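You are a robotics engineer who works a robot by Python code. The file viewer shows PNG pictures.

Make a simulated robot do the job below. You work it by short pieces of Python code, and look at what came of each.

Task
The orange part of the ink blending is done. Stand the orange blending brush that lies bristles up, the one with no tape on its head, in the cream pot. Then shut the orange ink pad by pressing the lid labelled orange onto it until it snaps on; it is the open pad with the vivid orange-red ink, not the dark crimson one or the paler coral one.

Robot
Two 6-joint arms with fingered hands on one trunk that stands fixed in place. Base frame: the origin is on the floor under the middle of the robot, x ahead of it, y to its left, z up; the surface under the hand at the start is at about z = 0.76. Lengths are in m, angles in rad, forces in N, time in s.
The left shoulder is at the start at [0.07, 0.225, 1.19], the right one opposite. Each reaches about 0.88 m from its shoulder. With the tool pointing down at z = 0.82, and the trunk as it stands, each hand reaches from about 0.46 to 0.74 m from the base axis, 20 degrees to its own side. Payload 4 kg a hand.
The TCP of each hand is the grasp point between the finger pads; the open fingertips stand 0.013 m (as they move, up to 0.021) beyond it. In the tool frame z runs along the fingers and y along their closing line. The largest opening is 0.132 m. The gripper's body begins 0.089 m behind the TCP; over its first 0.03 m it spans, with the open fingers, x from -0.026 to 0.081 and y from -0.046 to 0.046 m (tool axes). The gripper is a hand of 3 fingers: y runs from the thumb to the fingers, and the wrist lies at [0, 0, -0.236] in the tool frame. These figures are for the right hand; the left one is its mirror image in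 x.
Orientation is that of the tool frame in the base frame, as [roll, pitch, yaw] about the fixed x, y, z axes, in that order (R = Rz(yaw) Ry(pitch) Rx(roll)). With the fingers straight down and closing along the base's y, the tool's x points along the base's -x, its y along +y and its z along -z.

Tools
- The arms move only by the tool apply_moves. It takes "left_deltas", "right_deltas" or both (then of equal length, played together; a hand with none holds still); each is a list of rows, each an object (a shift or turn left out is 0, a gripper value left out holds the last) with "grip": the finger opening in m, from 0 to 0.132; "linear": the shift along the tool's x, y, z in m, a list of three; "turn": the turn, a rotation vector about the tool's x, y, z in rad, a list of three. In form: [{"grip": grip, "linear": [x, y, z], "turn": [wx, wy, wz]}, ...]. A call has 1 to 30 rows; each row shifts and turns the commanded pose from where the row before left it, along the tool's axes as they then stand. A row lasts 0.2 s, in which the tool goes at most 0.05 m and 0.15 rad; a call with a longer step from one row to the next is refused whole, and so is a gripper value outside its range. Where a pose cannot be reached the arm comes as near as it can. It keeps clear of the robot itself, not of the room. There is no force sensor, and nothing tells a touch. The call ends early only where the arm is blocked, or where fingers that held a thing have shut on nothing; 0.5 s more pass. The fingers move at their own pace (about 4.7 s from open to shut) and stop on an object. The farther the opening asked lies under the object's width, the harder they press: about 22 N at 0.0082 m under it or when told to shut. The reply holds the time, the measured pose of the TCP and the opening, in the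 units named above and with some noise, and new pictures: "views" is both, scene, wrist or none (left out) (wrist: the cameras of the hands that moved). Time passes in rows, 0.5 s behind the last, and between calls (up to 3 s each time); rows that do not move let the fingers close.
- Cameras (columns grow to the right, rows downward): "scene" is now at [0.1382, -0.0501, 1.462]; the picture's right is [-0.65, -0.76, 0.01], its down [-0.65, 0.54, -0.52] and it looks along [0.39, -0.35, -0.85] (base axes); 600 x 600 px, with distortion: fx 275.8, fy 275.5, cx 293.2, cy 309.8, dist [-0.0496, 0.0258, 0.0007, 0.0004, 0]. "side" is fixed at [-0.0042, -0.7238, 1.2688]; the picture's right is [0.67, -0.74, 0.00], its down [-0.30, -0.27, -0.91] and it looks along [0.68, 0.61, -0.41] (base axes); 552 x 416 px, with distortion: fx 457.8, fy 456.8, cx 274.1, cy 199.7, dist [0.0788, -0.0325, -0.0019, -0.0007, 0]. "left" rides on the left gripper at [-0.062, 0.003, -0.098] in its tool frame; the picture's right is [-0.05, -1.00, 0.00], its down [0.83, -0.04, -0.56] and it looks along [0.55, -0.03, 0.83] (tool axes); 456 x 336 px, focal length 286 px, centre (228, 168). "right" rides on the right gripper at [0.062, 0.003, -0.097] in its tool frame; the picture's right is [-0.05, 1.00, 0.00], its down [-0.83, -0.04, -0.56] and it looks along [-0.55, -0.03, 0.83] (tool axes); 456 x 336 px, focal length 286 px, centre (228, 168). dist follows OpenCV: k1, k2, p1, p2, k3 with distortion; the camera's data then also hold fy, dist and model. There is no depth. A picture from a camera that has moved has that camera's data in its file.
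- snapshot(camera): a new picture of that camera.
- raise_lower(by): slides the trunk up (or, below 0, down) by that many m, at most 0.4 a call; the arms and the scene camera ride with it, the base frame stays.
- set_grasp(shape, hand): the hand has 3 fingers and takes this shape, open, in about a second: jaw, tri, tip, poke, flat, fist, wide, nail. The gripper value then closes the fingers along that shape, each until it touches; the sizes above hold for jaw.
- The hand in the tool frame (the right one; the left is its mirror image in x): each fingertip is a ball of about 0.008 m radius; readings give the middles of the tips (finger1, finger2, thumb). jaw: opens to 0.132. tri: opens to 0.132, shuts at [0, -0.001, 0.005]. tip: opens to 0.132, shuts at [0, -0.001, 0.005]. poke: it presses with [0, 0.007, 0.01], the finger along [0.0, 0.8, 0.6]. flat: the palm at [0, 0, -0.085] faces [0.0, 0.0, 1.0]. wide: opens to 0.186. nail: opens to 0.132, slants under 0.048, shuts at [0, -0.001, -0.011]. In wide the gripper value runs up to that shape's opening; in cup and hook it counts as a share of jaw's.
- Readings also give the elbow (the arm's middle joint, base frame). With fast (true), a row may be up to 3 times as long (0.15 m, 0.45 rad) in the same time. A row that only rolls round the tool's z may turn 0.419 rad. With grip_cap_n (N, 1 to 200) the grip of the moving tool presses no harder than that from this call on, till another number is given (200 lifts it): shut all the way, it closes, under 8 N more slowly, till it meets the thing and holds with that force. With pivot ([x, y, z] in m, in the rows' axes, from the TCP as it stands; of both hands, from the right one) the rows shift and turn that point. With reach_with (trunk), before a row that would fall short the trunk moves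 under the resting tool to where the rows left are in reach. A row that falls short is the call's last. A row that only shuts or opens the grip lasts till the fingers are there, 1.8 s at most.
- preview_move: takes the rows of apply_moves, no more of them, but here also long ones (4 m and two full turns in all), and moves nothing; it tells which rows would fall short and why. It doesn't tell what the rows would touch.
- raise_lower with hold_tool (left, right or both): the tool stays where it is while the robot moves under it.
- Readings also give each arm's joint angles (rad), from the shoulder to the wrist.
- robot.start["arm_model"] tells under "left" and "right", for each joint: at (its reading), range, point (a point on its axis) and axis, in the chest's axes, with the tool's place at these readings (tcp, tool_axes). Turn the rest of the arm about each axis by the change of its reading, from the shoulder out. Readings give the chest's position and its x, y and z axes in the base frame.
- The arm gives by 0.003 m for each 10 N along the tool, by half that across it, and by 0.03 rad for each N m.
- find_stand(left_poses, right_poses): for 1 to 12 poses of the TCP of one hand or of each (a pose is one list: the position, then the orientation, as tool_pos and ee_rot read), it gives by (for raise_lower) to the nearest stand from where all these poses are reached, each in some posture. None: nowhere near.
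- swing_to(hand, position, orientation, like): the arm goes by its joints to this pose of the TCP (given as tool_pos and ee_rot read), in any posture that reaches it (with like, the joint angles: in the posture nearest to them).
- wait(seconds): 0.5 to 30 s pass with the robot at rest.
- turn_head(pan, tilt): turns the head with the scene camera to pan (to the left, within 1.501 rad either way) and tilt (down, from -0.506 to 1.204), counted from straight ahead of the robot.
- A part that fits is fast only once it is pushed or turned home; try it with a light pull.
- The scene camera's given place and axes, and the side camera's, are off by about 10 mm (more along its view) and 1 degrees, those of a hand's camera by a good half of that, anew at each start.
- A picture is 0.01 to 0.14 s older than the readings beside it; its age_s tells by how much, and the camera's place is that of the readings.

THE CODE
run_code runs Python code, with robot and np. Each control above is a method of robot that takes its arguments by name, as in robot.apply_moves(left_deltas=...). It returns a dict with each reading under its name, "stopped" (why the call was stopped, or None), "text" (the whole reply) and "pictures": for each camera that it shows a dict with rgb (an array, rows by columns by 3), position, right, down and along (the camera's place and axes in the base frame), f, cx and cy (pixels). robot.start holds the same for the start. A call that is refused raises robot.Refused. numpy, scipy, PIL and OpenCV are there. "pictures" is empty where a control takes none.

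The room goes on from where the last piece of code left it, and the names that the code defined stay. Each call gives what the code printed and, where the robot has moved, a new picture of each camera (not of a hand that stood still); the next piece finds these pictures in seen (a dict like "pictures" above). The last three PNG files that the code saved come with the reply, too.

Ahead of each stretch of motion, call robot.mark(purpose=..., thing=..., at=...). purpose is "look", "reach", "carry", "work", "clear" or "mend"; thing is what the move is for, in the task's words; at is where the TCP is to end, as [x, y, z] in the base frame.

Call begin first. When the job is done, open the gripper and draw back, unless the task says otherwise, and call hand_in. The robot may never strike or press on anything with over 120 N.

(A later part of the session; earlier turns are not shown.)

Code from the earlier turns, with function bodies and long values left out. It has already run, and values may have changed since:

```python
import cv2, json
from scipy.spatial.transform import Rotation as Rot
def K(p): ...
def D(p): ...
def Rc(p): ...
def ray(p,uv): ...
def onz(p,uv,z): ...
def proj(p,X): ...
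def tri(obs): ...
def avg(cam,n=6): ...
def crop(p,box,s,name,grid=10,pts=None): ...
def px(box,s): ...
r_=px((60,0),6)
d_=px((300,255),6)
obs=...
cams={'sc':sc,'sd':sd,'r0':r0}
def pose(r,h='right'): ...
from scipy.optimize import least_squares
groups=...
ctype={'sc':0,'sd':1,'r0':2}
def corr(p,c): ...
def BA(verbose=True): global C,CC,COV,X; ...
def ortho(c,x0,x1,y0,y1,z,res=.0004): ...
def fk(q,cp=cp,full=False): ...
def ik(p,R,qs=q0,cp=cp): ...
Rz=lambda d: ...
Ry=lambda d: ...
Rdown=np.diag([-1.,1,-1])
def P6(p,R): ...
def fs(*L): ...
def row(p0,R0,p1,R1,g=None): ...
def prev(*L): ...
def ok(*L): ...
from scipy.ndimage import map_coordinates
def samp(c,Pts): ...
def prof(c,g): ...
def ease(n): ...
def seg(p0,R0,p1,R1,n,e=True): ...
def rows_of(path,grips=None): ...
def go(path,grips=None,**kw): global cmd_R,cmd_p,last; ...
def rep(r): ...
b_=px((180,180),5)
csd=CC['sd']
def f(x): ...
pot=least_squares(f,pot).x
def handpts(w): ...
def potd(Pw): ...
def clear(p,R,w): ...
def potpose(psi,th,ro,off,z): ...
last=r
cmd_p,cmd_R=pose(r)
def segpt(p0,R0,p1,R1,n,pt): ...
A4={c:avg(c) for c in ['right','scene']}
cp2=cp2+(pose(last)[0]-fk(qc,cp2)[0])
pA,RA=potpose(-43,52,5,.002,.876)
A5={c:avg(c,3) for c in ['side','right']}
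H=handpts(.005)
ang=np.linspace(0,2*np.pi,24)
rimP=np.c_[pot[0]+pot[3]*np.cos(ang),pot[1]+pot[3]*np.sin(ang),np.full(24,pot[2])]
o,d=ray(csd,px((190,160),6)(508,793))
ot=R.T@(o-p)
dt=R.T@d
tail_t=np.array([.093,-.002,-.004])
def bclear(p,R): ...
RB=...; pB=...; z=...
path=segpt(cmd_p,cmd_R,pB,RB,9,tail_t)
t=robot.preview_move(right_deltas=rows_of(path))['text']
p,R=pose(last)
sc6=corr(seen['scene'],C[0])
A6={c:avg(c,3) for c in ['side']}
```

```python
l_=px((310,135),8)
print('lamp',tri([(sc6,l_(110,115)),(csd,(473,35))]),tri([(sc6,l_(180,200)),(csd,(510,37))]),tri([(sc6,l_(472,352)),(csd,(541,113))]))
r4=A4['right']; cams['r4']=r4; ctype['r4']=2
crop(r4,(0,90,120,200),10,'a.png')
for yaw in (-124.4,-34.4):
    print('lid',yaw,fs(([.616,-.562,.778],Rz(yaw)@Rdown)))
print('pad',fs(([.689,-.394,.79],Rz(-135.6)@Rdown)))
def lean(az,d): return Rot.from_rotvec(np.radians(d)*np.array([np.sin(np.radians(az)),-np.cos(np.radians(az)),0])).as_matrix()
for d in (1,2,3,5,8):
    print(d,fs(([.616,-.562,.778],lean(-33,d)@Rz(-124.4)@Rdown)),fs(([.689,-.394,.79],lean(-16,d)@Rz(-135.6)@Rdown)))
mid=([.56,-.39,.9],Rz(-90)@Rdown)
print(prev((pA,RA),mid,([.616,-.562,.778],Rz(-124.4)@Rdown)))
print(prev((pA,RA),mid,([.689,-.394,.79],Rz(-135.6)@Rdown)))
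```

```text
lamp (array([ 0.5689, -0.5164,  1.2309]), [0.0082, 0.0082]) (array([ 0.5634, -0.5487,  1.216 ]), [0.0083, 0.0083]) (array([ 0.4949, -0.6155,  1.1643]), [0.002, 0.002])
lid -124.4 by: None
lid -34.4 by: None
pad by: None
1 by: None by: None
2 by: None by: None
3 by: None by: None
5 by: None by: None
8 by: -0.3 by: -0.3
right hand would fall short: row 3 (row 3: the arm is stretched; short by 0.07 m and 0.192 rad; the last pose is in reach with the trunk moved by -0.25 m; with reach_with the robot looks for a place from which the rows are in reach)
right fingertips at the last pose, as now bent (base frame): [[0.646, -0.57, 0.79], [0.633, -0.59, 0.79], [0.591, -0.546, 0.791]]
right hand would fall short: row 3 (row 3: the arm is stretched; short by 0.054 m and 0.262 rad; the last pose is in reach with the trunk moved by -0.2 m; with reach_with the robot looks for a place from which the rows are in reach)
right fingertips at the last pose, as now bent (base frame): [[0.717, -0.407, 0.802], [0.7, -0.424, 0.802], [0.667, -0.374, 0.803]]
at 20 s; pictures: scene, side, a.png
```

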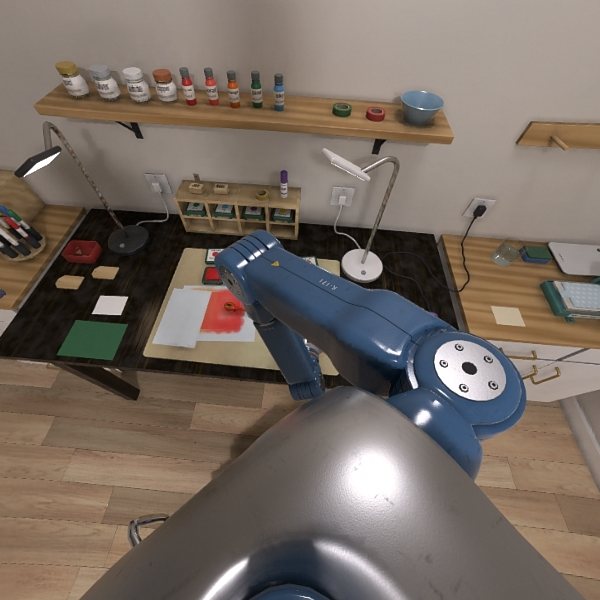

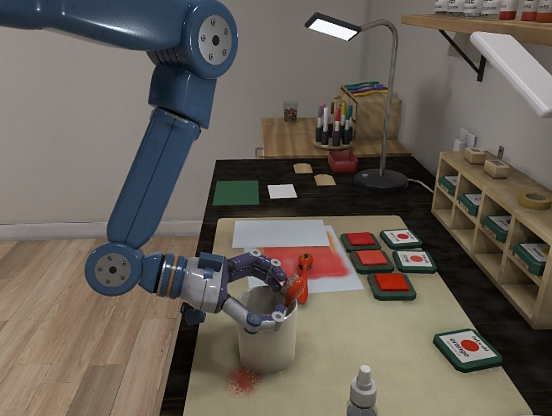

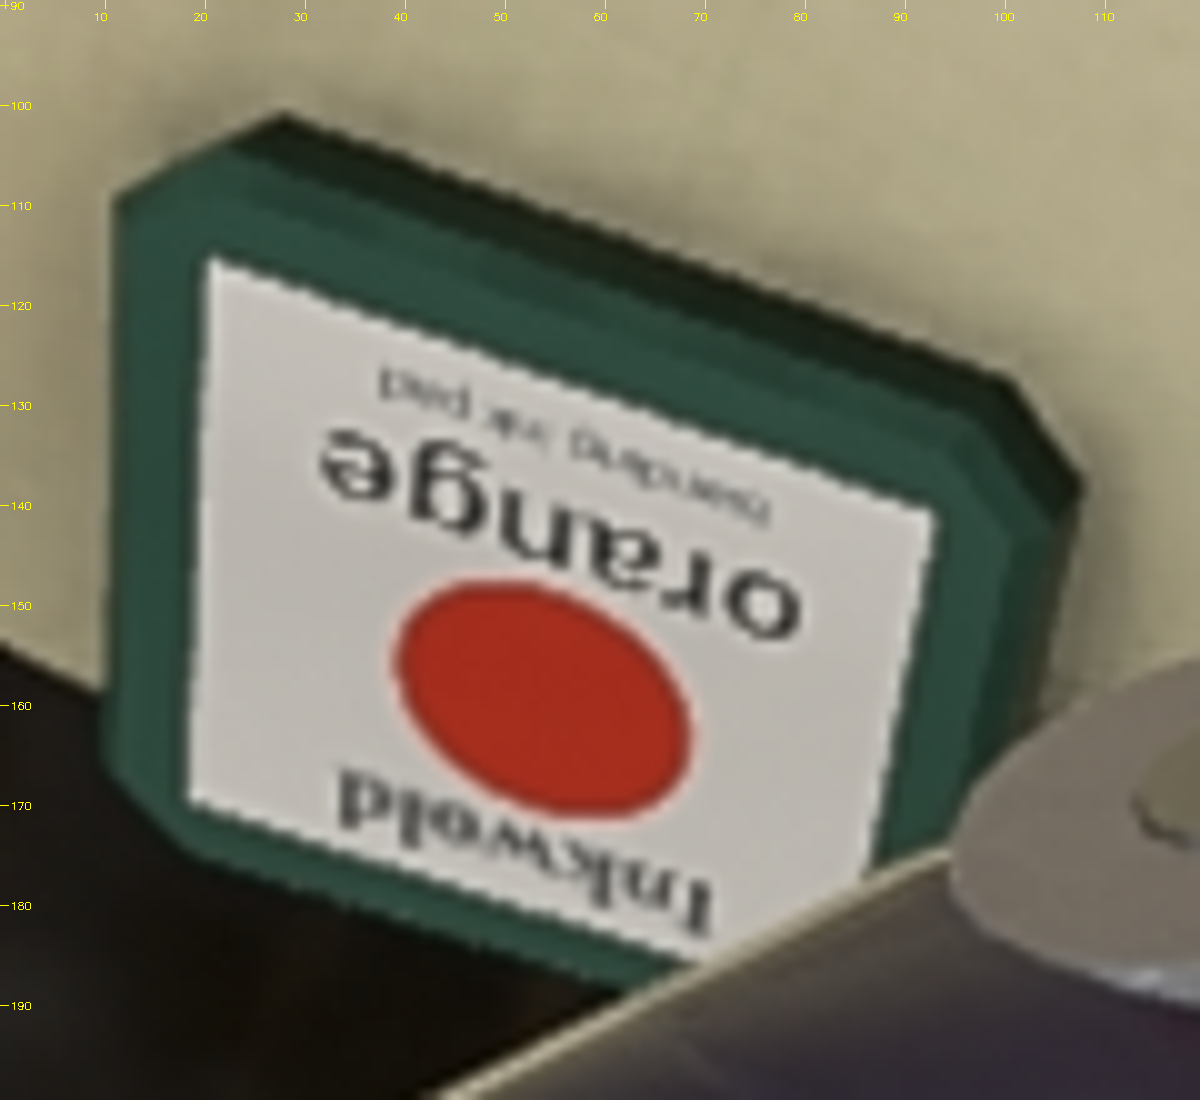

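```python
g_=px((0,90),10)
obs['labNR'].append(('r4',g_(208,254),.4)); obs['labNL'].append(('r4',g_(938,511),.4)); obs['odot'].append(('r4',g_(543,702),.6))
obs['labFR']=[('r4',g_(187,801),.4),('sd',d_(1182,606))]; groups[3][0].append('labFR')
BA(False); print({k:X[k] for k in X if k[:3] in('lab','pad')})
from scipy.interpolate import CubicSpline
from scipy.spatial.transform import RotationSpline
def spl(W,ts,n):
    cs=CubicSpline(ts,[w[0] for w in W],bc_type='natural'); rs=RotationSpline(ts,Rot.from_matrix([w[1] for w in W]))
    return [(cs(t),rs(t).as_matrix()) for t in np.minimum(ease(n),1)*ts[-1]]
lampP=np.array([a*np.array([.569,-.514,1.228])+(1-a)*np.array([.497,-.585,1.175])+b*np.array([-.004,-.035,-.014]) for a in np.linspace(0,1,6) for b in (0,.5,1)])
def lampclear(q,cp_):
    P_,Rt,pts=fk(q,cp_,True); L=[pts[3]+(pts[5]-pts[3])*t for t in np.linspace(0,1,12)]+[pts[5]+(P_-pts[5])*t for t in np.linspace(0,1,6)]
    return min(np.linalg.norm(lampP-l,axis=1).min() for l in L)-.065
head=np.array([.437,-.388,.888])
W=[(cmd_p,cmd_R),(cmd_p+np.array([-.006,.008,.05]),Rz(-45)@Ry(-66)@Rdown@Rz(6)),(np.array([.455,-.375,.962]),Rz(-52)@Ry(-40)@Rdown@Rz(6)),(np.array([.555,-.41,.915]),Rz(-100)@Rdown)]
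path=spl(W,[0,.22,.5,1],22)
q=np.array(last['right_joint angles'])
for i,(p,R) in enumerate(path):
    q,e=ik(p,R,q,cp2); w=min(.096,.042+.0056*max(0,i-1)); H=handpts(w); H[:,2]+=.016*(w>.05)*(H[:,2]>-.05)
    print(i+1,p.round(3),q.round(2),round(e,4),round(clear(p,R,w),3),round((np.linalg.norm(p+H[:,:3]@R.T-head,axis=1)-H[:,3]).min()-.02,3),round(lampclear(q,cp2),3))
rw=rows_of(path); print(max(np.linalg.norm(r['turn']) for r in rw))
print(robot.preview_move(right_deltas=rw)['text'])
for dz in (0,-.1,-.2,-.27):
    q,e=ik(*path[-1],q,cp2+[0,0,dz]); print(q.round(2),lampclear(q,cp2+[0,0,dz]))
```

```text
rms 0.5772497452484421
[[-0.0025 -0.009   0.0051 -0.0128  0.0214 -0.0035]
 [ 0.0033  0.0025  0.0069  0.01   -0.0024 -0.0004]
 [-0.0022  0.0013  0.0113 -0.0041 -0.0099 -0.0102]]
{'padNR': array([ 0.6517, -0.3929,  0.7814]), 'padNL': array([ 0.6886, -0.3576,  0.7814]), 'padFL': array([ 0.7257, -0.3946,  0.7814]), 'padFR': array([ 0.6875, -0.4304,  0.7814]), 'labNL': array([ 0.6072, -0.5208,  0.7757]), 'labFL': array([ 0.6566, -0.5535,  0.7757]), 'labNR': array([ 0.5756, -0.5698,  0.7755]), 'labFR': array([ 0.6244, -0.6015,  0.7757])}
1 [ 0.416 -0.363  0.881] [ 1.46 -0.08  0.    2.06 -2.34 -1.72  2.15] 0.0 0.01 0.022 0.288
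2 [ 0.414 -0.361  0.888] [ 1.49 -0.09  0.    2.1  -2.33 -1.7   2.16] 0.0 0.018 0.025 0.291
3 [ 0.412 -0.359  0.896] [ 1.52 -0.11  0.    2.14 -2.32 -1.68  2.17] 0.0 0.027 0.03 0.296
4 [ 0.411 -0.358  0.905] [ 1.56 -0.13  0.    2.18 -2.31 -1.65  2.17] 0.0 0.036 0.022 0.298
5 [ 0.41  -0.356  0.915] [ 1.62 -0.14  0.    2.23 -2.31 -1.61  2.18] 0.0 0.045 0.027 0.292
6 [ 0.412 -0.356  0.925] [ 1.68 -0.15  0.    2.28 -2.33 -1.54  2.17] 0.0 0.054 0.033 0.284
7 [ 0.416 -0.358  0.935] [ 1.78 -0.13  0.    2.33 -2.37 -1.46  2.14] 0.0 0.064 0.037 0.275
8 [ 0.423 -0.361  0.944] [ 1.89 -0.07  0.    2.37 -2.42 -1.34  2.07] 0.0 0.076 0.04 0.265
9 [ 0.432 -0.365  0.952] [ 2.01  0.02  0.    2.39 -2.47 -1.2   1.96] 0.0 0.086 0.043 0.255
10 [ 0.443 -0.37   0.958] [ 2.13  0.14  0.    2.37 -2.47 -1.05  1.82] 0.0 0.095 0.045 0.245
11 [ 0.455 -0.375  0.962] [ 2.22  0.25  0.    2.33 -2.41 -0.9   1.65] 0.0 0.099 0.045 0.233
12 [ 0.467 -0.38   0.963] [ 2.28  0.33  0.    2.26 -2.29 -0.77  1.49] 0.0 0.102 0.044 0.219
13 [ 0.479 -0.384  0.962] [ 2.31  0.38  0.    2.18 -2.12 -0.66  1.33] 0.0 0.101 0.041 0.203
14 [ 0.49  -0.389  0.958] [ 2.31  0.42  0.    2.09 -1.93 -0.58  1.17] 0.0 0.099 0.037 0.184
15 [ 0.501 -0.392  0.954] [ 2.3   0.44  0.    2.   -1.71 -0.52  1.01] 0.0 0.096 0.032 0.163
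16 [ 0.511 -0.396  0.948] [ 2.28  0.46  0.    1.91 -1.48 -0.48  0.83] 0.0 0.092 0.028 0.141
17 [ 0.52  -0.399  0.942] [ 2.25  0.47  0.    1.82 -1.25 -0.47  0.66] 0.0 0.088 0.023 0.122
18 [ 0.529 -0.402  0.936] [ 2.21  0.48  0.    1.74 -1.03 -0.47  0.5 ] 0.0 0.084 0.019 0.104
19 [ 0.537 -0.404  0.929] [ 2.18  0.49  0.    1.66 -0.83 -0.49  0.36] 0.0 0.081 0.017 0.089
20 [ 0.544 -0.407  0.924] [ 2.14  0.5   0.    1.59 -0.66 -0.51  0.24] 0.0 0.079 0.017 0.077
21 [ 0.55  -0.408  0.919] [ 2.11  0.5   0.    1.52 -0.53 -0.54  0.15] 0.0 0.078 0.018 0.067
22 [ 0.555 -0.41   0.915] [ 2.07  0.5   0.    1.47 -0.42 -0.58  0.08] 0.0 0.077 0.02 0.059
0.11214868149708862
every row is in reach
right fingertips at the last pose, as now bent (base frame): [[0.584, -0.404, 0.926], [0.58, -0.428, 0.927], [0.524, -0.406, 0.927]]
[ 2.07  0.5   0.    1.47 -0.42 -0.58  0.08] 0.05870233127586966
[ 2.34  0.55  0.    1.56 -0.55 -0.76  0.17] 0.060293456808595575
[ 2.56  0.55  0.    1.56 -0.54 -0.98  0.17] 0.06382661388187594
[ 2.67  0.52  0.    1.5  -0.5  -1.14  0.13] 0.06497768068190277
at 20 s; pictures: scene, side
```

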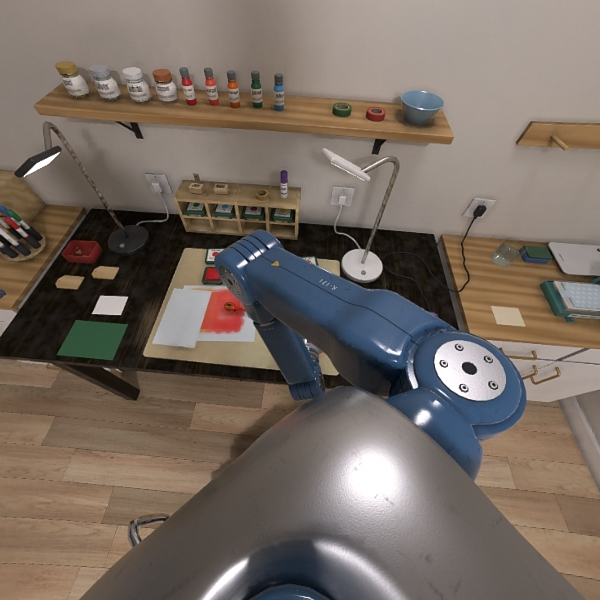

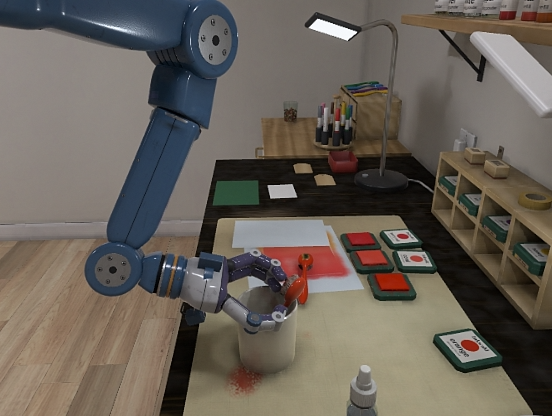

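```python
W[-1]=(np.array([.563,-.41,.915]),Rz(-100)@Rdown); W[2]=(np.array([.457,-.375,.965]),W[2][1])
path=spl(W,[0,.22,.5,1],21)
t=robot.preview_move(right_deltas=rows_of(path))['text']; print(t)
if t.startswith('every'):
    robot.mark(purpose='clear',thing='cream pot with the brush',at=[float(v) for v in W[-1][0]])
    go(path,{4:.096})
    if not last['stopped']:
        robot.mark(purpose='reach',thing='lid labelled orange',at=[.616,-.561,.778])
        last=robot.raise_lower(by=-.27,hold_tool='right'); rep(last); print(last['text'])
```

```text
every row is in reach
right fingertips at the last pose, as now bent (base frame): [[0.592, -0.404, 0.926], [0.588, -0.428, 0.926], [0.532, -0.406, 0.927]]
stopped None t 24.9 pos [ 0.5616 -0.412   0.9148] err [-0.0014 -0.002  -0.0002] rot err [0.0001 0.0006 0.0037] w 0.0942
tips [[0.0118, 0.056, 0.0045], [-0.012, 0.0555, 0.0048], [-0.0002, -0.0568, 0.0041]] q [2.056, 0.487, 0.0, 1.428, -0.386, -0.597, 0.052] elbow [0.3389, -0.3745, 1.4068] chest [0.026, -0.0001, 1.2993] [0.0195, -0.0001, 0.9998] left [0.66, 0.2246, 1.1872]
stopped None t 29.4 pos [ 0.5628 -0.4119  0.9139] err [-0.0002 -0.0019 -0.0011] rot err [-0.0031 -0.0001  0.0047] w 0.0942
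tips [[0.0118, 0.056, 0.0045], [-0.012, 0.0555, 0.0048], [-0.0002, -0.0568, 0.0041]] q [2.618, 0.487, 0.0, 1.435, -0.459, -1.147, 0.101] elbow [0.2376, -0.3764, 1.2621] chest [0.0198, -0.0006, 1.0289] [0.0194, -0.0001, 0.9998] left [0.6604, 0.2239, 0.9165]
time: 29.4
left_tool_pos: [0.6604, 0.2239, 0.9165]
left_ee_rot: [-3.141, -0.003, 3.141]
left_gripper_width: 0.132
left_shape: jaw
left_fingertips: [[-0.0118, 0.0742, 0.0049], [0.0117, 0.074, 0.005], [-0.0006, -0.0748, 0.0035]]
left_joint angles: [2.327, 0.0, 0.0, 1.051, 0.0, -1.258, 1.573]
left_elbow: [0.3275, 0.2254, 1.2287]
right_tool_pos: [0.5628, -0.4119, 0.9139]
right_ee_rot: [3.141, 0.003, 1.401]
right_gripper_width: 0.0942
right_shape: nail
right_fingertips: [[0.0118, 0.056, 0.0045], [-0.012, 0.0555, 0.0048], [-0.0002, -0.0568, 0.0041]]
right_joint angles: [2.618, 0.487, 0.0, 1.435, -0.459, -1.147, 0.101]
right_elbow: [0.2376, -0.3764, 1.2621]
trunk travel left (down, up): [-0.563, 0.277]
chest position: [0.0198, -0.0006, 1.0289]
chest axes: [[0.9998, 0.0, -0.0194], [0.0, 1.0, 0.0001], [0.0194, -0.0001, 0.9998]]
head pan, tilt: [-0.702, 1.004]
at 29 s; pictures: scene, right, left, side
```

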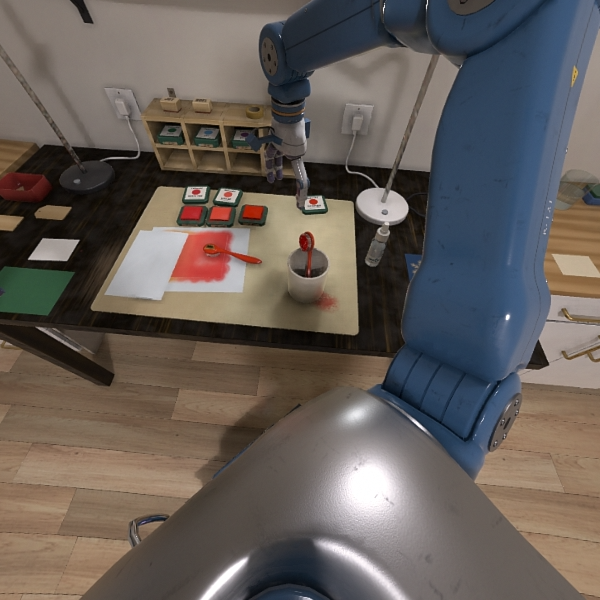

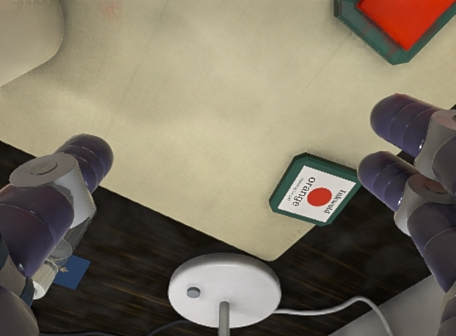

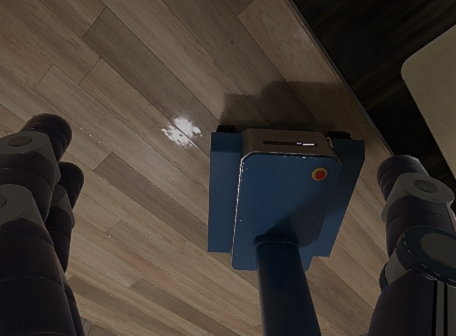

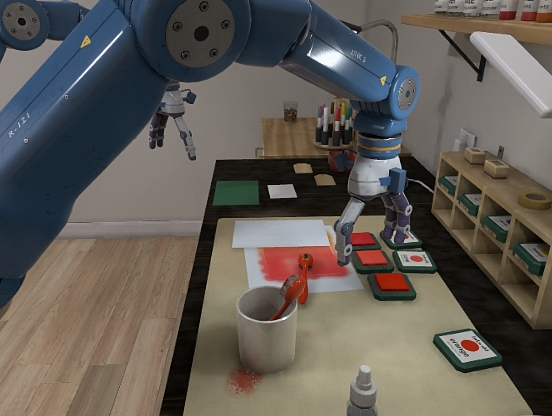

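```python
st7=last; A7={c:avg(c) for c in ['right','scene','side']}; r7=A7['right']
c7=corr(r7,C[2])
crop(r7,(260,145,370,235),11,'a.png',pts=proj(c7,np.array([X[k] for k in ['labNL','labNR','labFL','labFR','odot']])))
crop(r7,(325,0,456,75),10,'b.png',pts=proj(c7,np.array([X[k] for k in ['padNL','padNR','padFL','padFR']])))
crop(A7['scene'],(220,180,350,310),8,'c.png')
```

```text
at 29 s; pictures: a.png, b.png, c.png
```

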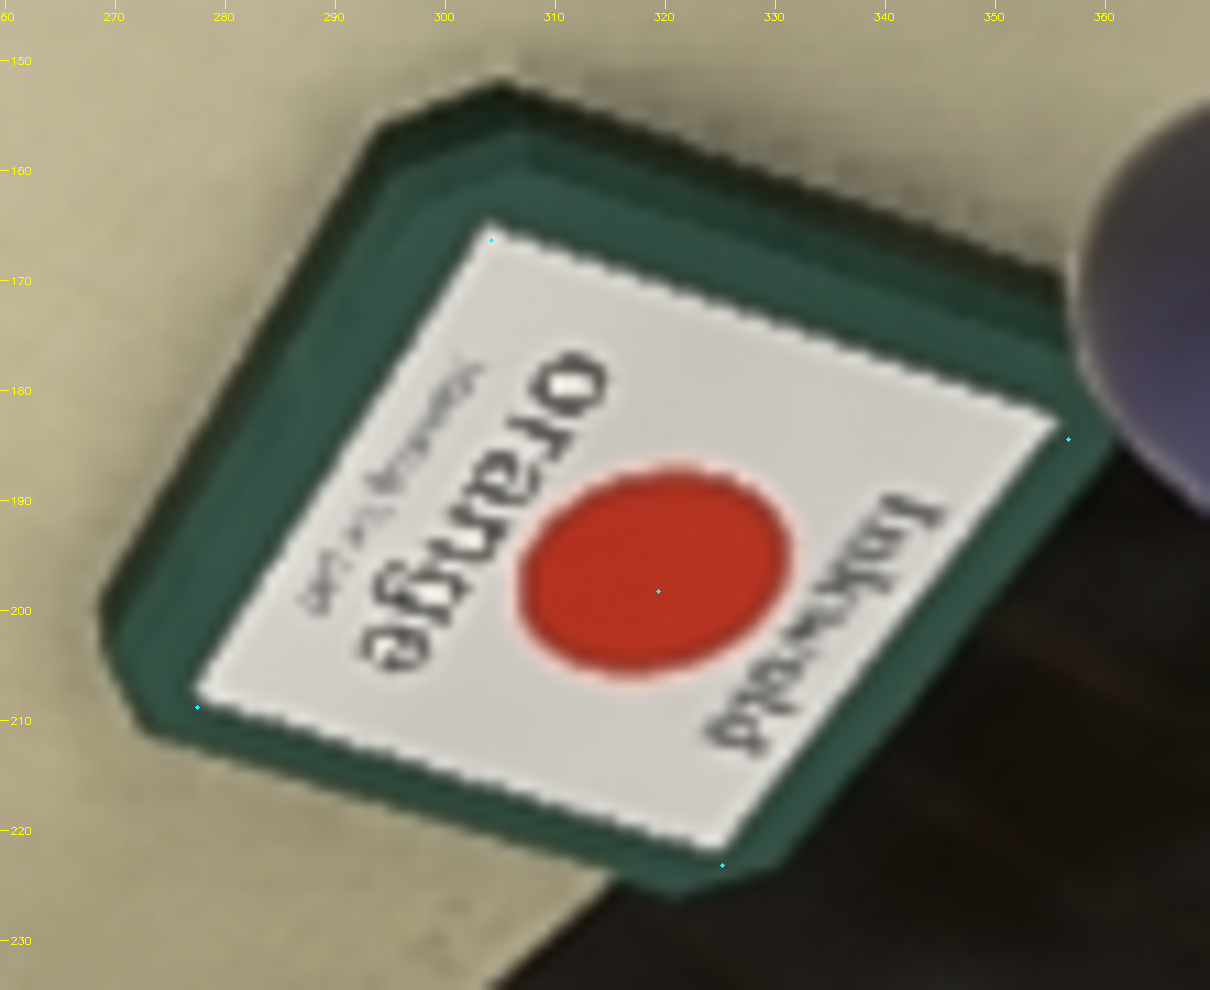

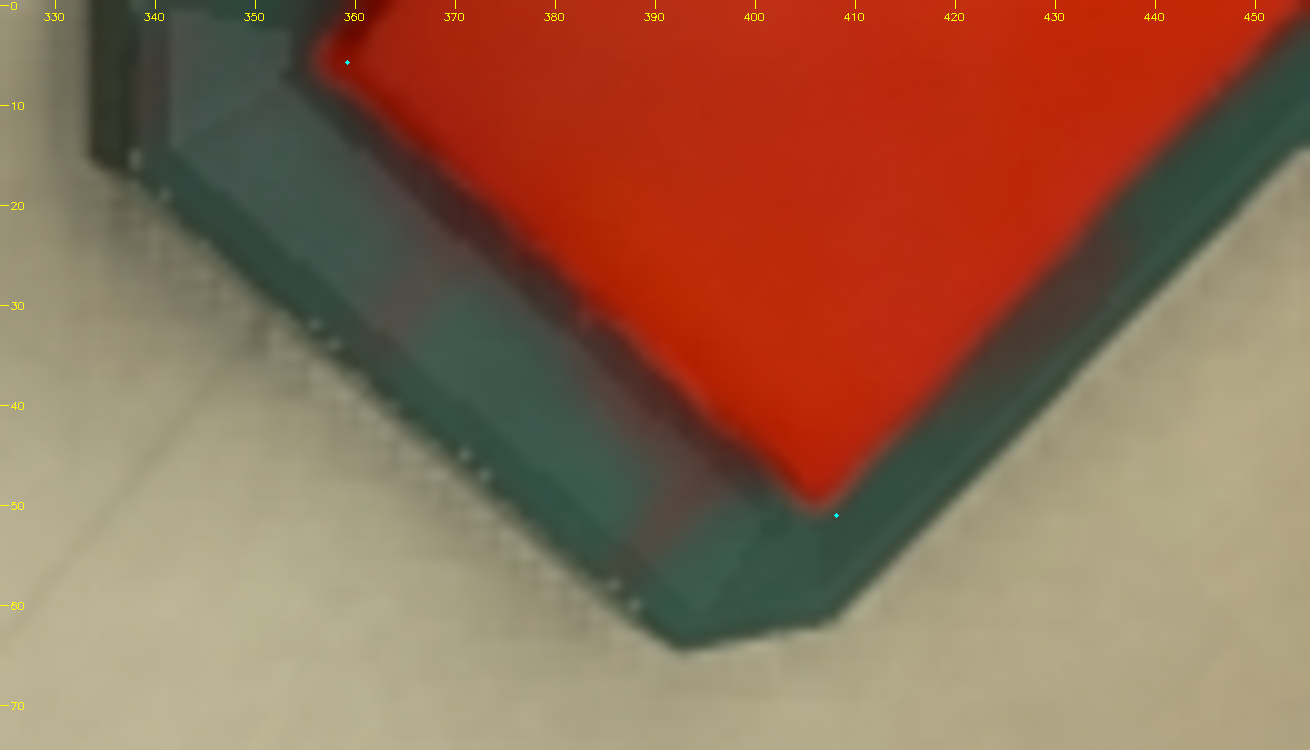

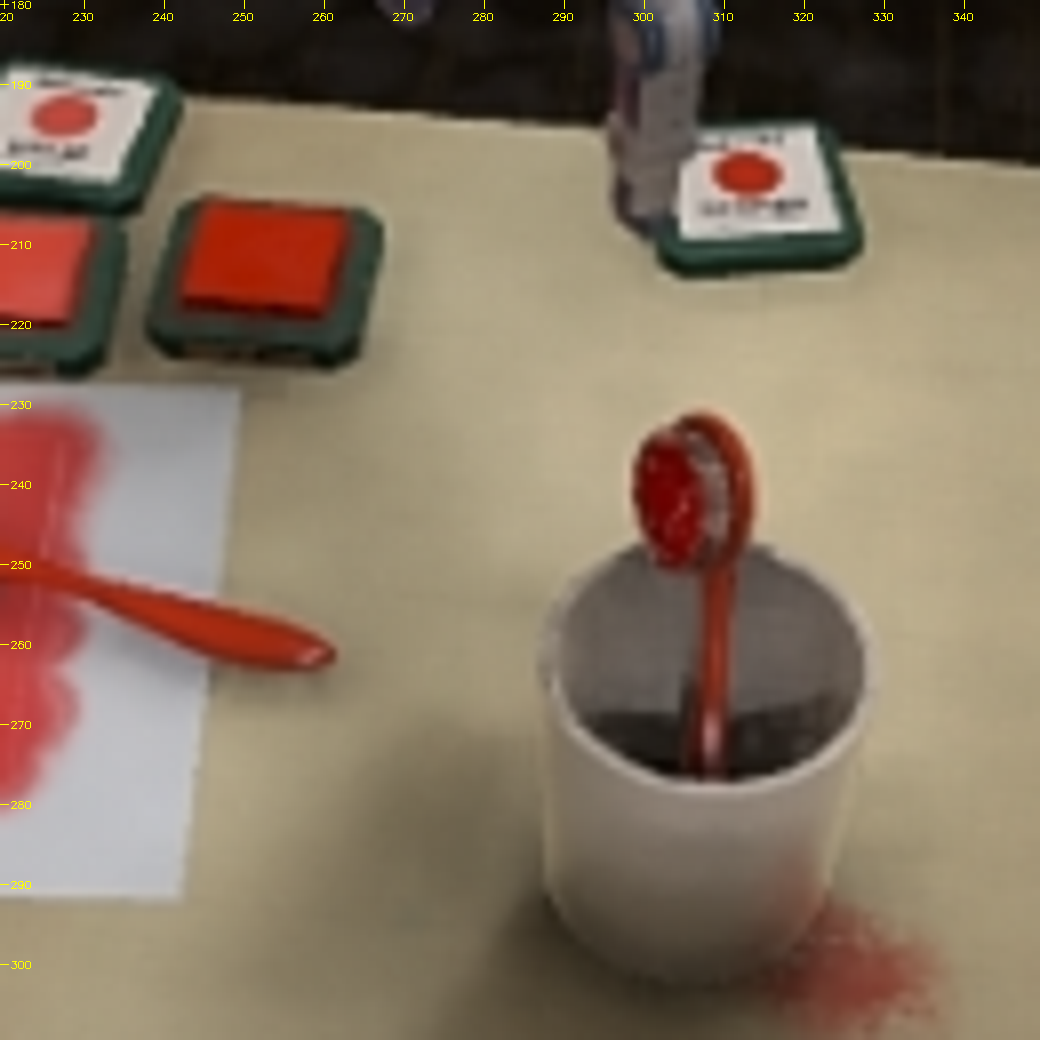

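```python
cams['r7']=r7; ctype['r7']=2
h_=px((260,145),11); i_=px((325,0),10)
for k,uv in dict(labNL=(486,222),labFL=(1064,420),labFR=(720,854),labNR=(192,694),odot=(655,575)).items(): obs[k].append(('r7',h_(*uv),.35))
obs['padFR'].append(('r7',i_(821,509),.8)); obs['padNR'].append(('r7',i_(350,55),1.2))
obs['lidb1']=[('r7',h_(377,125),.5),('r4',g_(1008,373),.5)]; obs['lidb2']=[('r7',h_(502,77),.5),('r4',g_(1086,482),.5)]
obs['lidw1']=[('r7',h_(392,176),.7),('r4',g_(975,420),.7)]; obs['lidw2']=[('r7',h_(520,128),.7),('r4',g_(1053,527),.7)]
obs['lidt1']=[('r7',h_(420,205),.7),('r4',g_(937,450),.7)]; obs['lidt2']=[('r7',h_(527,167),.7),('r4',g_(1010,540),.7)]
obs['pw1']=[('r7',i_(682,655),.6),('r1',b_(79,341),.8),('r0',r_(138,297),.6)]; obs['pw2']=[('r7',i_(832,622),.6),('r1',b_(87,380),.8),('r0',r_(150,345),.6)]
BA(False)
for k in X:
    if k[:3] in('lab','pad','lid','pap') or k[:2]=='pw': print(k,X[k],[round(float(np.linalg.norm(proj(CC[o[0]],X[k])-o[1])),1) for o in obs[k]])
def sq(n):
    NL,NR,FL,FR=[X[n+s] for s in ('NL','NR','FL','FR')]; c=(NL+NR+FL+FR)/4
    u=(FL-NL+FR-NR)/2; v=(NL-NR+FL-FR)/2
    return c,(np.degrees(np.arctan2(u[1],u[0]))+np.degrees(np.arctan2(v[1],v[0]))-90)/2,np.linalg.norm(u),np.linalg.norm(v)
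lid=sq('lab'); pad=sq('pad'); print(lid,pad)
for k in X:
    if k[:3]=='lid': print(k,Rz(-lid[1])@(X[k]-lid[0]))
    if k[:2]=='pw': print(k,Rz(-pad[1])@(X[k]-pad[0]))
RL=Rz(lid[1]-90)@Rdown; RP=Rz(pad[1]-90)@Rdown
for dr in (0,.002,.004,.006,.008):
    u=Rz(-33)@[dr,0,0]
    print(dr,prev((np.r_[lid[0][:2],.81]+u,RL),(np.r_[lid[0][:2],.777]+u,RL),(np.r_[lid[0][:2],.815]+u,RL),(np.r_[pad[0][:2],.815]+u,RP),(np.r_[pad[0][:2],.78]+u,RP)).split('\n')[0][:200])
```

```text
rms 0.5558144930516072
[[-0.0018 -0.01    0.0057 -0.0141  0.02   -0.0044]
 [ 0.0041  0.0022  0.0075  0.0098 -0.0035  0.0004]
 [-0.0019  0.0016  0.0113 -0.0033 -0.0086 -0.0105]]
padNR [ 0.652  -0.3925  0.7812] [1.3, 0.1, 0.3, 0.8, 1.3]
padNL [ 0.6887 -0.3571  0.7812] [0.5, 0.3, 0.1, 0.4]
padFL [ 0.7257 -0.3941  0.7812] [0.6, 0.1, 0.2, 0.2]
padFR [ 0.6875 -0.43    0.7812] [0.9, 0.3, 0.2, 0.3, 0.3]
paperFR [ 0.6538 -0.3576  0.7653] [0.6, 0.5, 0.1, 0.5]
labNL [ 0.6079 -0.52    0.7751] [0.3, 0.3, 0.2, 0.2]
labFL [ 0.6574 -0.5526  0.775 ] [0.8, 0.2, 0.1]
labNR [ 0.5762 -0.5692  0.7749] [0.7, 0.5, 0.2, 0.0]
paperFL [ 0.8283 -0.1534  0.7653] [0.1, 0.5, 0.2]
labFR [ 0.6252 -0.601   0.7752] [0.1, 0.3, 0.2]
lidb1 [ 0.6009 -0.5153  0.7638] [0.0, 0.0]
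lidb2 [ 0.6122 -0.5129  0.7635] [0.1, 0.1]
lidw1 [ 0.6004 -0.5138  0.7743] [0.0, 0.0]
lidw2 [ 0.6118 -0.5122  0.7729] [0.0, 0.0]
lidt1 [ 0.6027 -0.5184  0.7735] [0.4, 0.3]
lidt2 [ 0.612  -0.5159  0.7737] [0.1, 0.1]
pw1 [ 0.6813 -0.4403  0.776 ] [0.7, 0.7, 0.7]
pw2 [ 0.6928 -0.4411  0.7745] [0.1, 0.1, 0.1]
(array([ 0.6167, -0.5607,  0.775 ]), np.float64(-33.171383965259366), np.float64(0.05884829189163848), np.float64(0.058294596476736765)) (array([ 0.6885, -0.3934,  0.7812]), np.float64(-46.10864660628796), np.float64(0.051935496537376016), np.float64(0.051692717566602354))
lidb1 [-0.0381  0.0293 -0.0112]
lidb2 [-0.0299  0.0375 -0.0115]
lidw1 [-0.0393  0.0303 -0.0007]
lidw2 [-0.0306  0.0379 -0.0022]
lidt1 [-0.0348  0.0278 -0.0015]
lidt2 [-0.0284  0.0349 -0.0014]
pw1 [ 0.0288 -0.0377 -0.0052]
pw2 [ 0.0373 -0.03   -0.0067]
0 every row is in reach
0.002 every row is in reach
0.004 every row is in reach
0.006 right hand would fall short: row 2 (row 2: the arm is stretched; short by 0.012 m and 0.0 rad; another posture of the arm reaches the last pose; with reach_with the robot looks for a place from which 
0.008 right hand would fall short: row 1, 2, 3 (row 1: the arm is stretched; short by 0.005 m and 0.017 rad; no clear posture reaches the last pose from here; it does with the tool turned by [0.0, -0.262, 0
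at 29 s; pictures: scene, side
```

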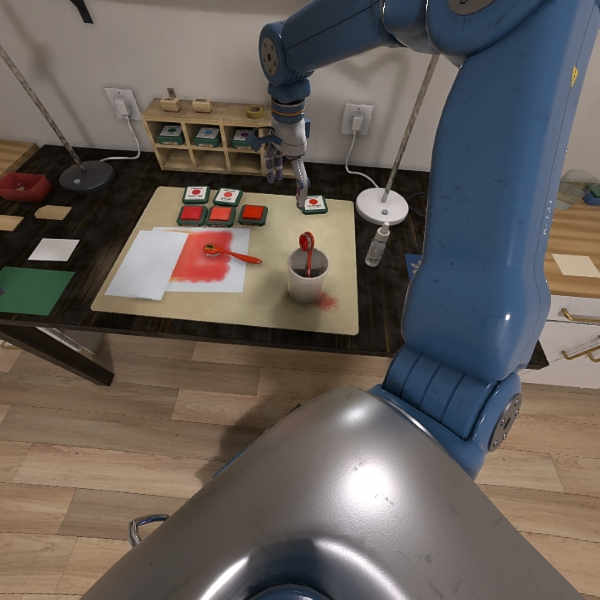

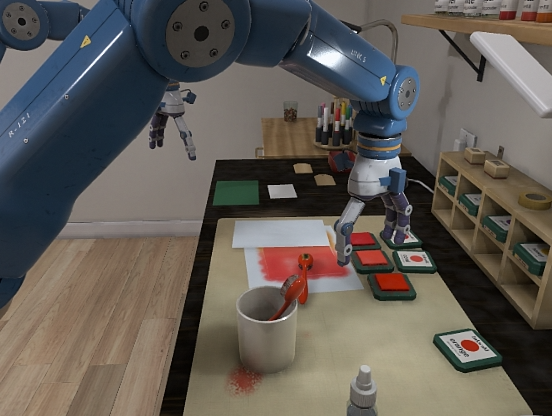

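```python
qc=np.array(last['right_joint angles']); cp3=cp2+(pose(last)[0]-fk(qc,cp2)[0])
cmd_p,cmd_R=pose(last)
pl_=np.r_[lid[0][:2],.800]
W=[(cmd_p,cmd_R),(np.array([.591,-.488,.835]),Rz(-113)@Rdown),(pl_,RL)]
path=spl(W,[0,.55,1],11); q=qc
for p,R in path:
    q,e=ik(p,R,q,cp3); print(p.round(3),q.round(2),round(lampclear(q,cp3),3))
t=robot.preview_move(right_deltas=rows_of(path))['text']; print(t)
if t.startswith('every'): go(path,{0:.088})
```

```text
[ 0.566 -0.419  0.905] [ 2.59  0.5   0.    1.42 -0.47 -1.14  0.11] 0.064
[ 0.569 -0.429  0.893] [ 2.56  0.52  0.    1.39 -0.47 -1.13  0.13] 0.063
[ 0.574 -0.442  0.879] [ 2.52  0.54  0.    1.36 -0.48 -1.11  0.14] 0.065
[ 0.579 -0.456  0.863] [ 2.47  0.56  0.    1.31 -0.47 -1.1   0.15] 0.065
[ 0.585 -0.472  0.848] [ 2.41  0.57  0.    1.24 -0.46 -1.1   0.16] 0.066
[ 0.591 -0.489  0.834] [ 2.34  0.59  0.    1.17 -0.44 -1.1   0.16] 0.066
[ 0.598 -0.507  0.823] [ 2.27  0.6   0.    1.07 -0.4  -1.12  0.15] 0.066
[ 0.604 -0.524  0.815] [ 2.2   0.6   0.    0.97 -0.36 -1.15  0.13] 0.066
[ 0.609 -0.539  0.808] [ 2.13  0.6   0.    0.87 -0.32 -1.18  0.12] 0.068
[ 0.613 -0.551  0.804] [ 2.07  0.61  0.    0.77 -0.28 -1.22  0.11] 0.071
[ 0.617 -0.561  0.8  ] [ 2.01  0.6   0.    0.68 -0.25 -1.25  0.09] 0.074
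every row is in reach
right fingertips at the last pose, as now bent (base frame): [[0.669, -0.58, 0.797], [0.656, -0.601, 0.797], [0.568, -0.528, 0.797]]
stopped None t 32.2 pos [ 0.6144 -0.5595  0.8002] err [-0.0023  0.0012  0.0002] rot err [ 0.0066  0.0083 -0.0018] w 0.0868
tips [[0.0127, 0.0525, 0.0048], [-0.0125, 0.0518, 0.0049], [-0.0007, -0.0531, 0.0034]] q [1.991, 0.604, 0.0, 0.651, -0.232, -1.276, 0.086] elbow [0.325, -0.4076, 1.1123] chest [0.0195, -0.0004, 1.029] [0.019, 0.0002, 0.9998] left [0.6576, 0.2253, 0.9169]
at 32 s; pictures: scene, right, side
```

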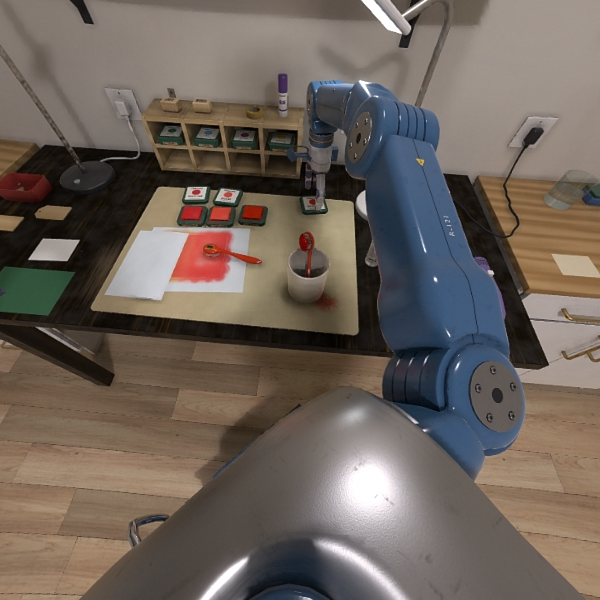

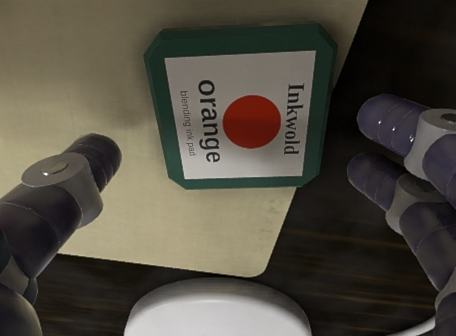

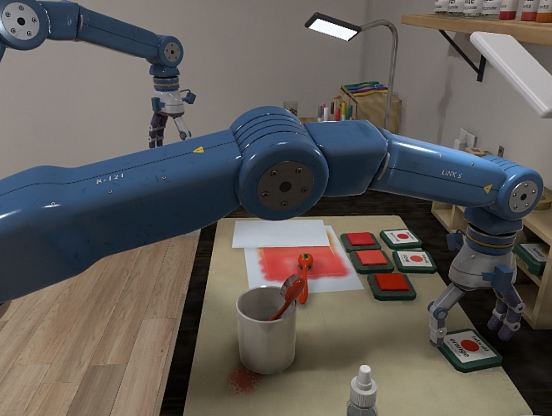

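```python
st8=last; r8=avg('right')
def refine(img,quad,rad=6):
    quad=np.array(quad,float); lines=[]; cen=quad.mean(0)
    for i in range(4):
        a,b=quad[i],quad[(i+1)%4]; t=(b-a)/np.linalg.norm(b-a); n=np.array([-t[1],t[0]]); n=n if n@(a-cen)>0 else -n
        pts=[]; s=np.arange(-rad,rad+.01,.25)
        for u in np.linspace(.1,.9,25):
            Q=a+(b-a)*u+s[:,None]*n; v=map_coordinates(img,[Q[:,1],Q[:,0]],order=1,mode='nearest'); g=-np.gradient(v); k=np.convolve(g,np.ones(5),'same').argmax()
            w=np.clip(g[max(0,k-6):k+7],0,None); pts.append(a+(b-a)*u+n*(w@s[max(0,k-6):k+7]/max(w.sum(),1e-6)))
        vx,vy,x0,y0=cv2.fitLine(np.array(pts,np.float32),cv2.DIST_HUBER,.5,.01,.01).ravel(); lines.append(np.cross([x0,y0,1],[x0+vx*50,y0+vy*50,1]))
    out=[np.cross(lines[i-1],lines[i]) for i in range(4)]; return np.array([o[:2]/o[2] for o in out])
LN=['labNL','labFL','labFR','labNR']
def white(p): return p['rgb'][...,2].astype(float)
c8=corr(r8,C[2]); q8=proj(c8,np.array([X[k] for k in LN])); q8r=refine(white(r8),refine(white(r8),q8),3); print(q8,q8r)
cams['r8']=r8; ctype['r8']=2
q7r=refine(white(r7),proj(CC['r7'],np.array([X[k] for k in LN])),2.5)
for k,uv,uv7 in zip(LN,q8r,q7r):
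    obs[k]=[o for o in obs[k] if o[0]!='r7']+[('r8',uv,.25),('r7',uv7,.25)]
BA(False); lid=sq('lab'); pad=sq('pad'); print(lid,pad,X['lidb1'],X['lidb2'])
p,R=pose(last); print('lid in tool',R.T@(lid[0]-p))
crop(r8,(130,10,350,200),5,'a.png',pts=q8r)
```

```text
[[160.3313  56.3821]
 [316.703   49.7977]
 [300.9302 176.1738]
 [182.3316 179.1248]] [[163.6943  57.4104]
 [315.5543  49.9433]
 [301.6411 175.2991]
 [184.2204 178.8477]]
rms 0.5666658992517676
[[-0.0014 -0.01    0.0048 -0.0144  0.0198 -0.0043]
 [ 0.0043  0.0026  0.0065  0.0101 -0.0037  0.0007]
 [-0.0021  0.0018  0.0112 -0.0023 -0.0081 -0.0103]]
(array([ 0.6166, -0.5611,  0.7744]), np.float64(-32.904675026258445), np.float64(0.05839299779886653), np.float64(0.05841334214413808)) (array([ 0.6887, -0.3935,  0.7807]), np.float64(-46.09734494729867), np.float64(0.052018214009724846), np.float64(0.0517494947118362)) [ 0.601  -0.516   0.7628] [ 0.6124 -0.5135  0.7625]
lid in tool [-0.0002  0.003   0.0257]
at 32 s; pictures: a.png
```

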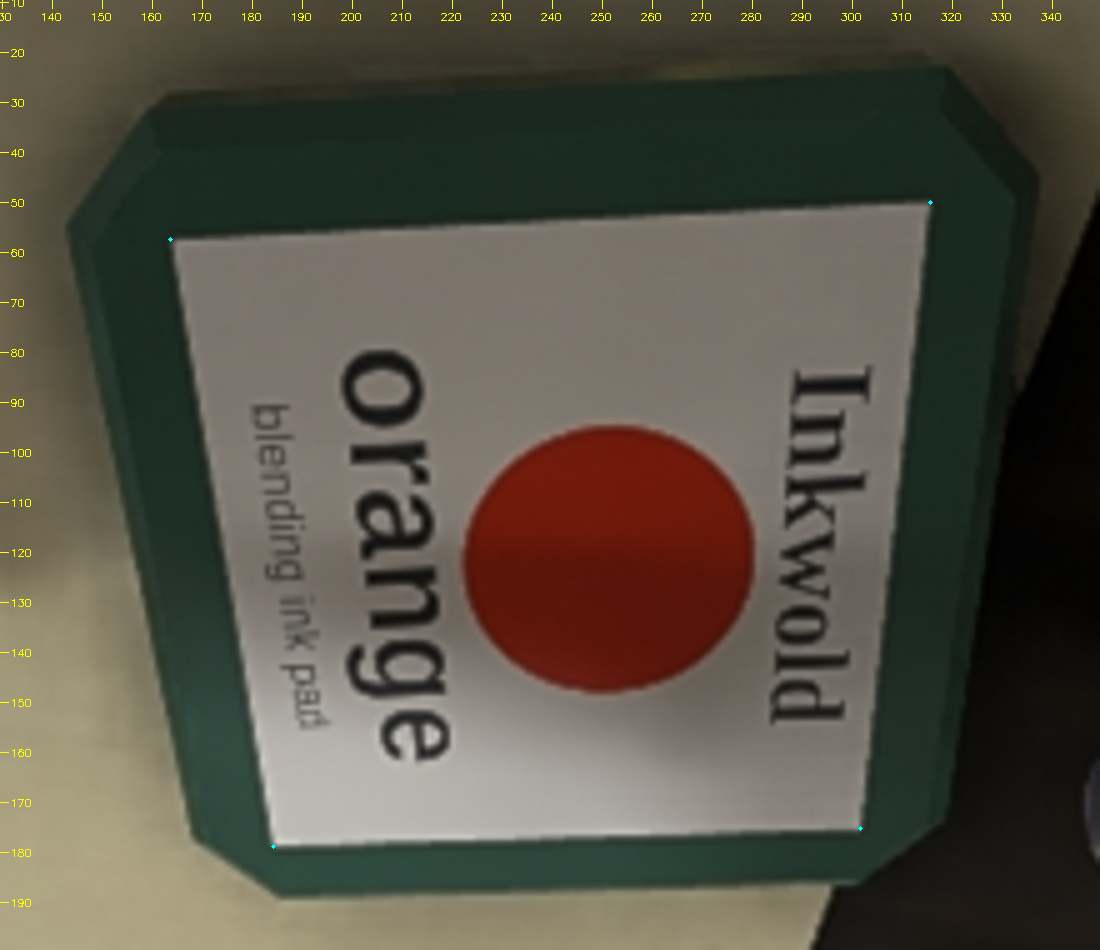

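```python
def aim(pt,Rt,r=None,k=1):
    p,R=pose(r or last); E=Rot.from_matrix(cmd_R@R.T).as_rotvec()*k
    return np.array(pt)+k*(cmd_p-p),Rot.from_rotvec(E).as_matrix()@Rt
RL=Rz(lid[1]-90)@Rdown
pt,Rt=aim(np.r_[lid[0][:2],.7758],RL,k=.8)
path=seg(cmd_p,cmd_R,pt,Rt,5)
t=robot.preview_move(right_deltas=rows_of(path))['text']; print(t)
if t.startswith('every'):
    go(path)
    p,R=pose(last); off=R.T@(lid[0]-p); print('lid in tool',off,Rot.from_matrix(RL.T@R).as_rotvec())
    if abs(off[1])<.003 and off[2]<.0025:
        go([(cmd_p,cmd_R)],{0:.06},grip_cap_n=12)
```

```text
every row is in reach
right fingertips at the last pose, as now bent (base frame): [[0.668, -0.579, 0.773], [0.655, -0.599, 0.773], [0.573, -0.532, 0.772]]
stopped None t 34.4 pos [ 0.6179 -0.5602  0.7769] err [-0.0006  0.0019  0.0013] rot err [ 0.0095  0.0094 -0.001 ] w 0.0868
tips [[0.0127, 0.0525, 0.0048], [-0.0125, 0.0518, 0.0049], [-0.0007, -0.0531, 0.0034]] q [1.946, 0.6, 0.0, 0.649, -0.209, -1.232, 0.077] elbow [0.3302, -0.4056, 1.1003] chest [0.0198, -0.0006, 1.029] [0.0193, -0.0001, 0.9998] left [0.6579, 0.2251, 0.9166]
lid in tool [-0.0015 -0.0005  0.0025] [ 0.0046  0.002  -0.0005]
stopped None t 35.5 pos [ 0.6175 -0.56    0.7796] err [-0.001   0.0021  0.004 ] rot err [ 0.0111  0.0119 -0.003 ] w 0.0658
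tips [[0.012, 0.0387, 0.0028], [-0.0121, 0.0383, 0.0013], [-0.0002, -0.0378, -0.0024]] q [1.941, 0.599, 0.0, 0.634, -0.204, -1.244, 0.073] elbow [0.3284, -0.4057, 1.0979] chest [0.0193, -0.0002, 1.029] [0.0188, 0.0004, 0.9998] left [0.6575, 0.2254, 0.9167]
at 35 s; pictures: scene, right, side
```

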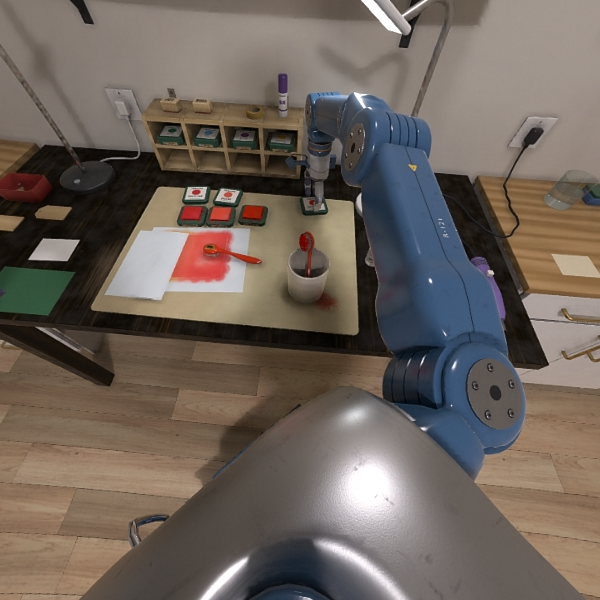

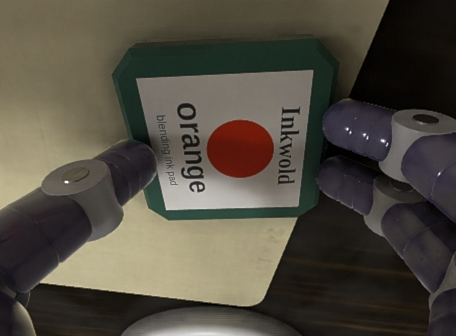

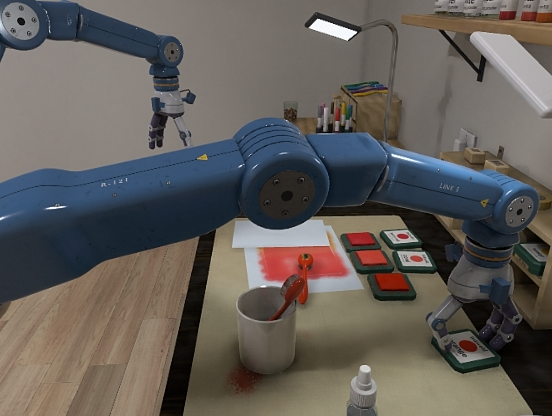

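```python
r9=avg('right',3); crop(avg('side',3),(415,290,525,385),9,'a.png')
LS=.0584/2; LM=np.array([[-LS,LS,0],[LS,LS,0],[LS,-LS,0],[-LS,-LS,0]])
def lidpose(pic,guess,flatz=None):
    c=corr(pic,C[2]); q=refine(white(pic),refine(white(pic),guess,7),3)
    def f(x): return (proj(c,x[:3]+LM@Rot.from_euler('xyz',x[3:]).as_matrix().T)-q).ravel()
    ok_,rv,tv=cv2.solvePnP(LM,q,K(c),D(c),flags=cv2.SOLVEPNP_IPPE)
    x0=np.r_[c['position']+Rc(c)@tv.ravel(),Rot.from_matrix(Rc(c)@cv2.Rodrigues(rv)[0]).as_euler('xyz')]
    s=least_squares(f,x0); print('lid',s.x[:3],np.degrees(s.x[3:]),'res',np.abs(s.fun).max().round(2))
    return s.x[:3],Rot.from_euler('xyz',s.x[3:]).as_matrix(),q
lidpose(r8,q8r); lp,lR,q9=lidpose(r9,[(135,77),(314,70),(299,206),(165,210)])
robot.mark(purpose='mend',thing='lid labelled orange',at=[float(v) for v in cmd_p])
last=robot.set_grasp(shape='jaw',hand='right'); rep(last)
r10=avg('right',3); crop(r10,(100,10,360,240),4,'b.png')
```

```text
lid [ 0.6167 -0.5614  0.7738] [ -0.0756   0.1645 -32.9276] res 0.05
lid [ 0.6141 -0.5585  0.7745] [ -0.1021   0.0245 -32.7696] res 0.09
stopped None t 36.4 pos [ 0.6157 -0.5589  0.7821] err [-0.0028  0.0032  0.0065] rot err [ 0.0163  0.0217 -0.004 ] w 0.1303
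tips [[0.0113, 0.0716, 0.0059], [-0.0109, 0.0719, 0.0055], [-0.0002, -0.075, 0.004]] q [1.929, 0.597, 0.0, 0.602, -0.195, -1.276, 0.07] elbow [0.3315, -0.4058, 1.0943] chest [0.0195, -0.0002, 1.029] [0.0189, 0.0004, 0.9998] left [0.6576, 0.2254, 0.9164]
at 36 s; pictures: scene, right, side, a.png, b.png
```

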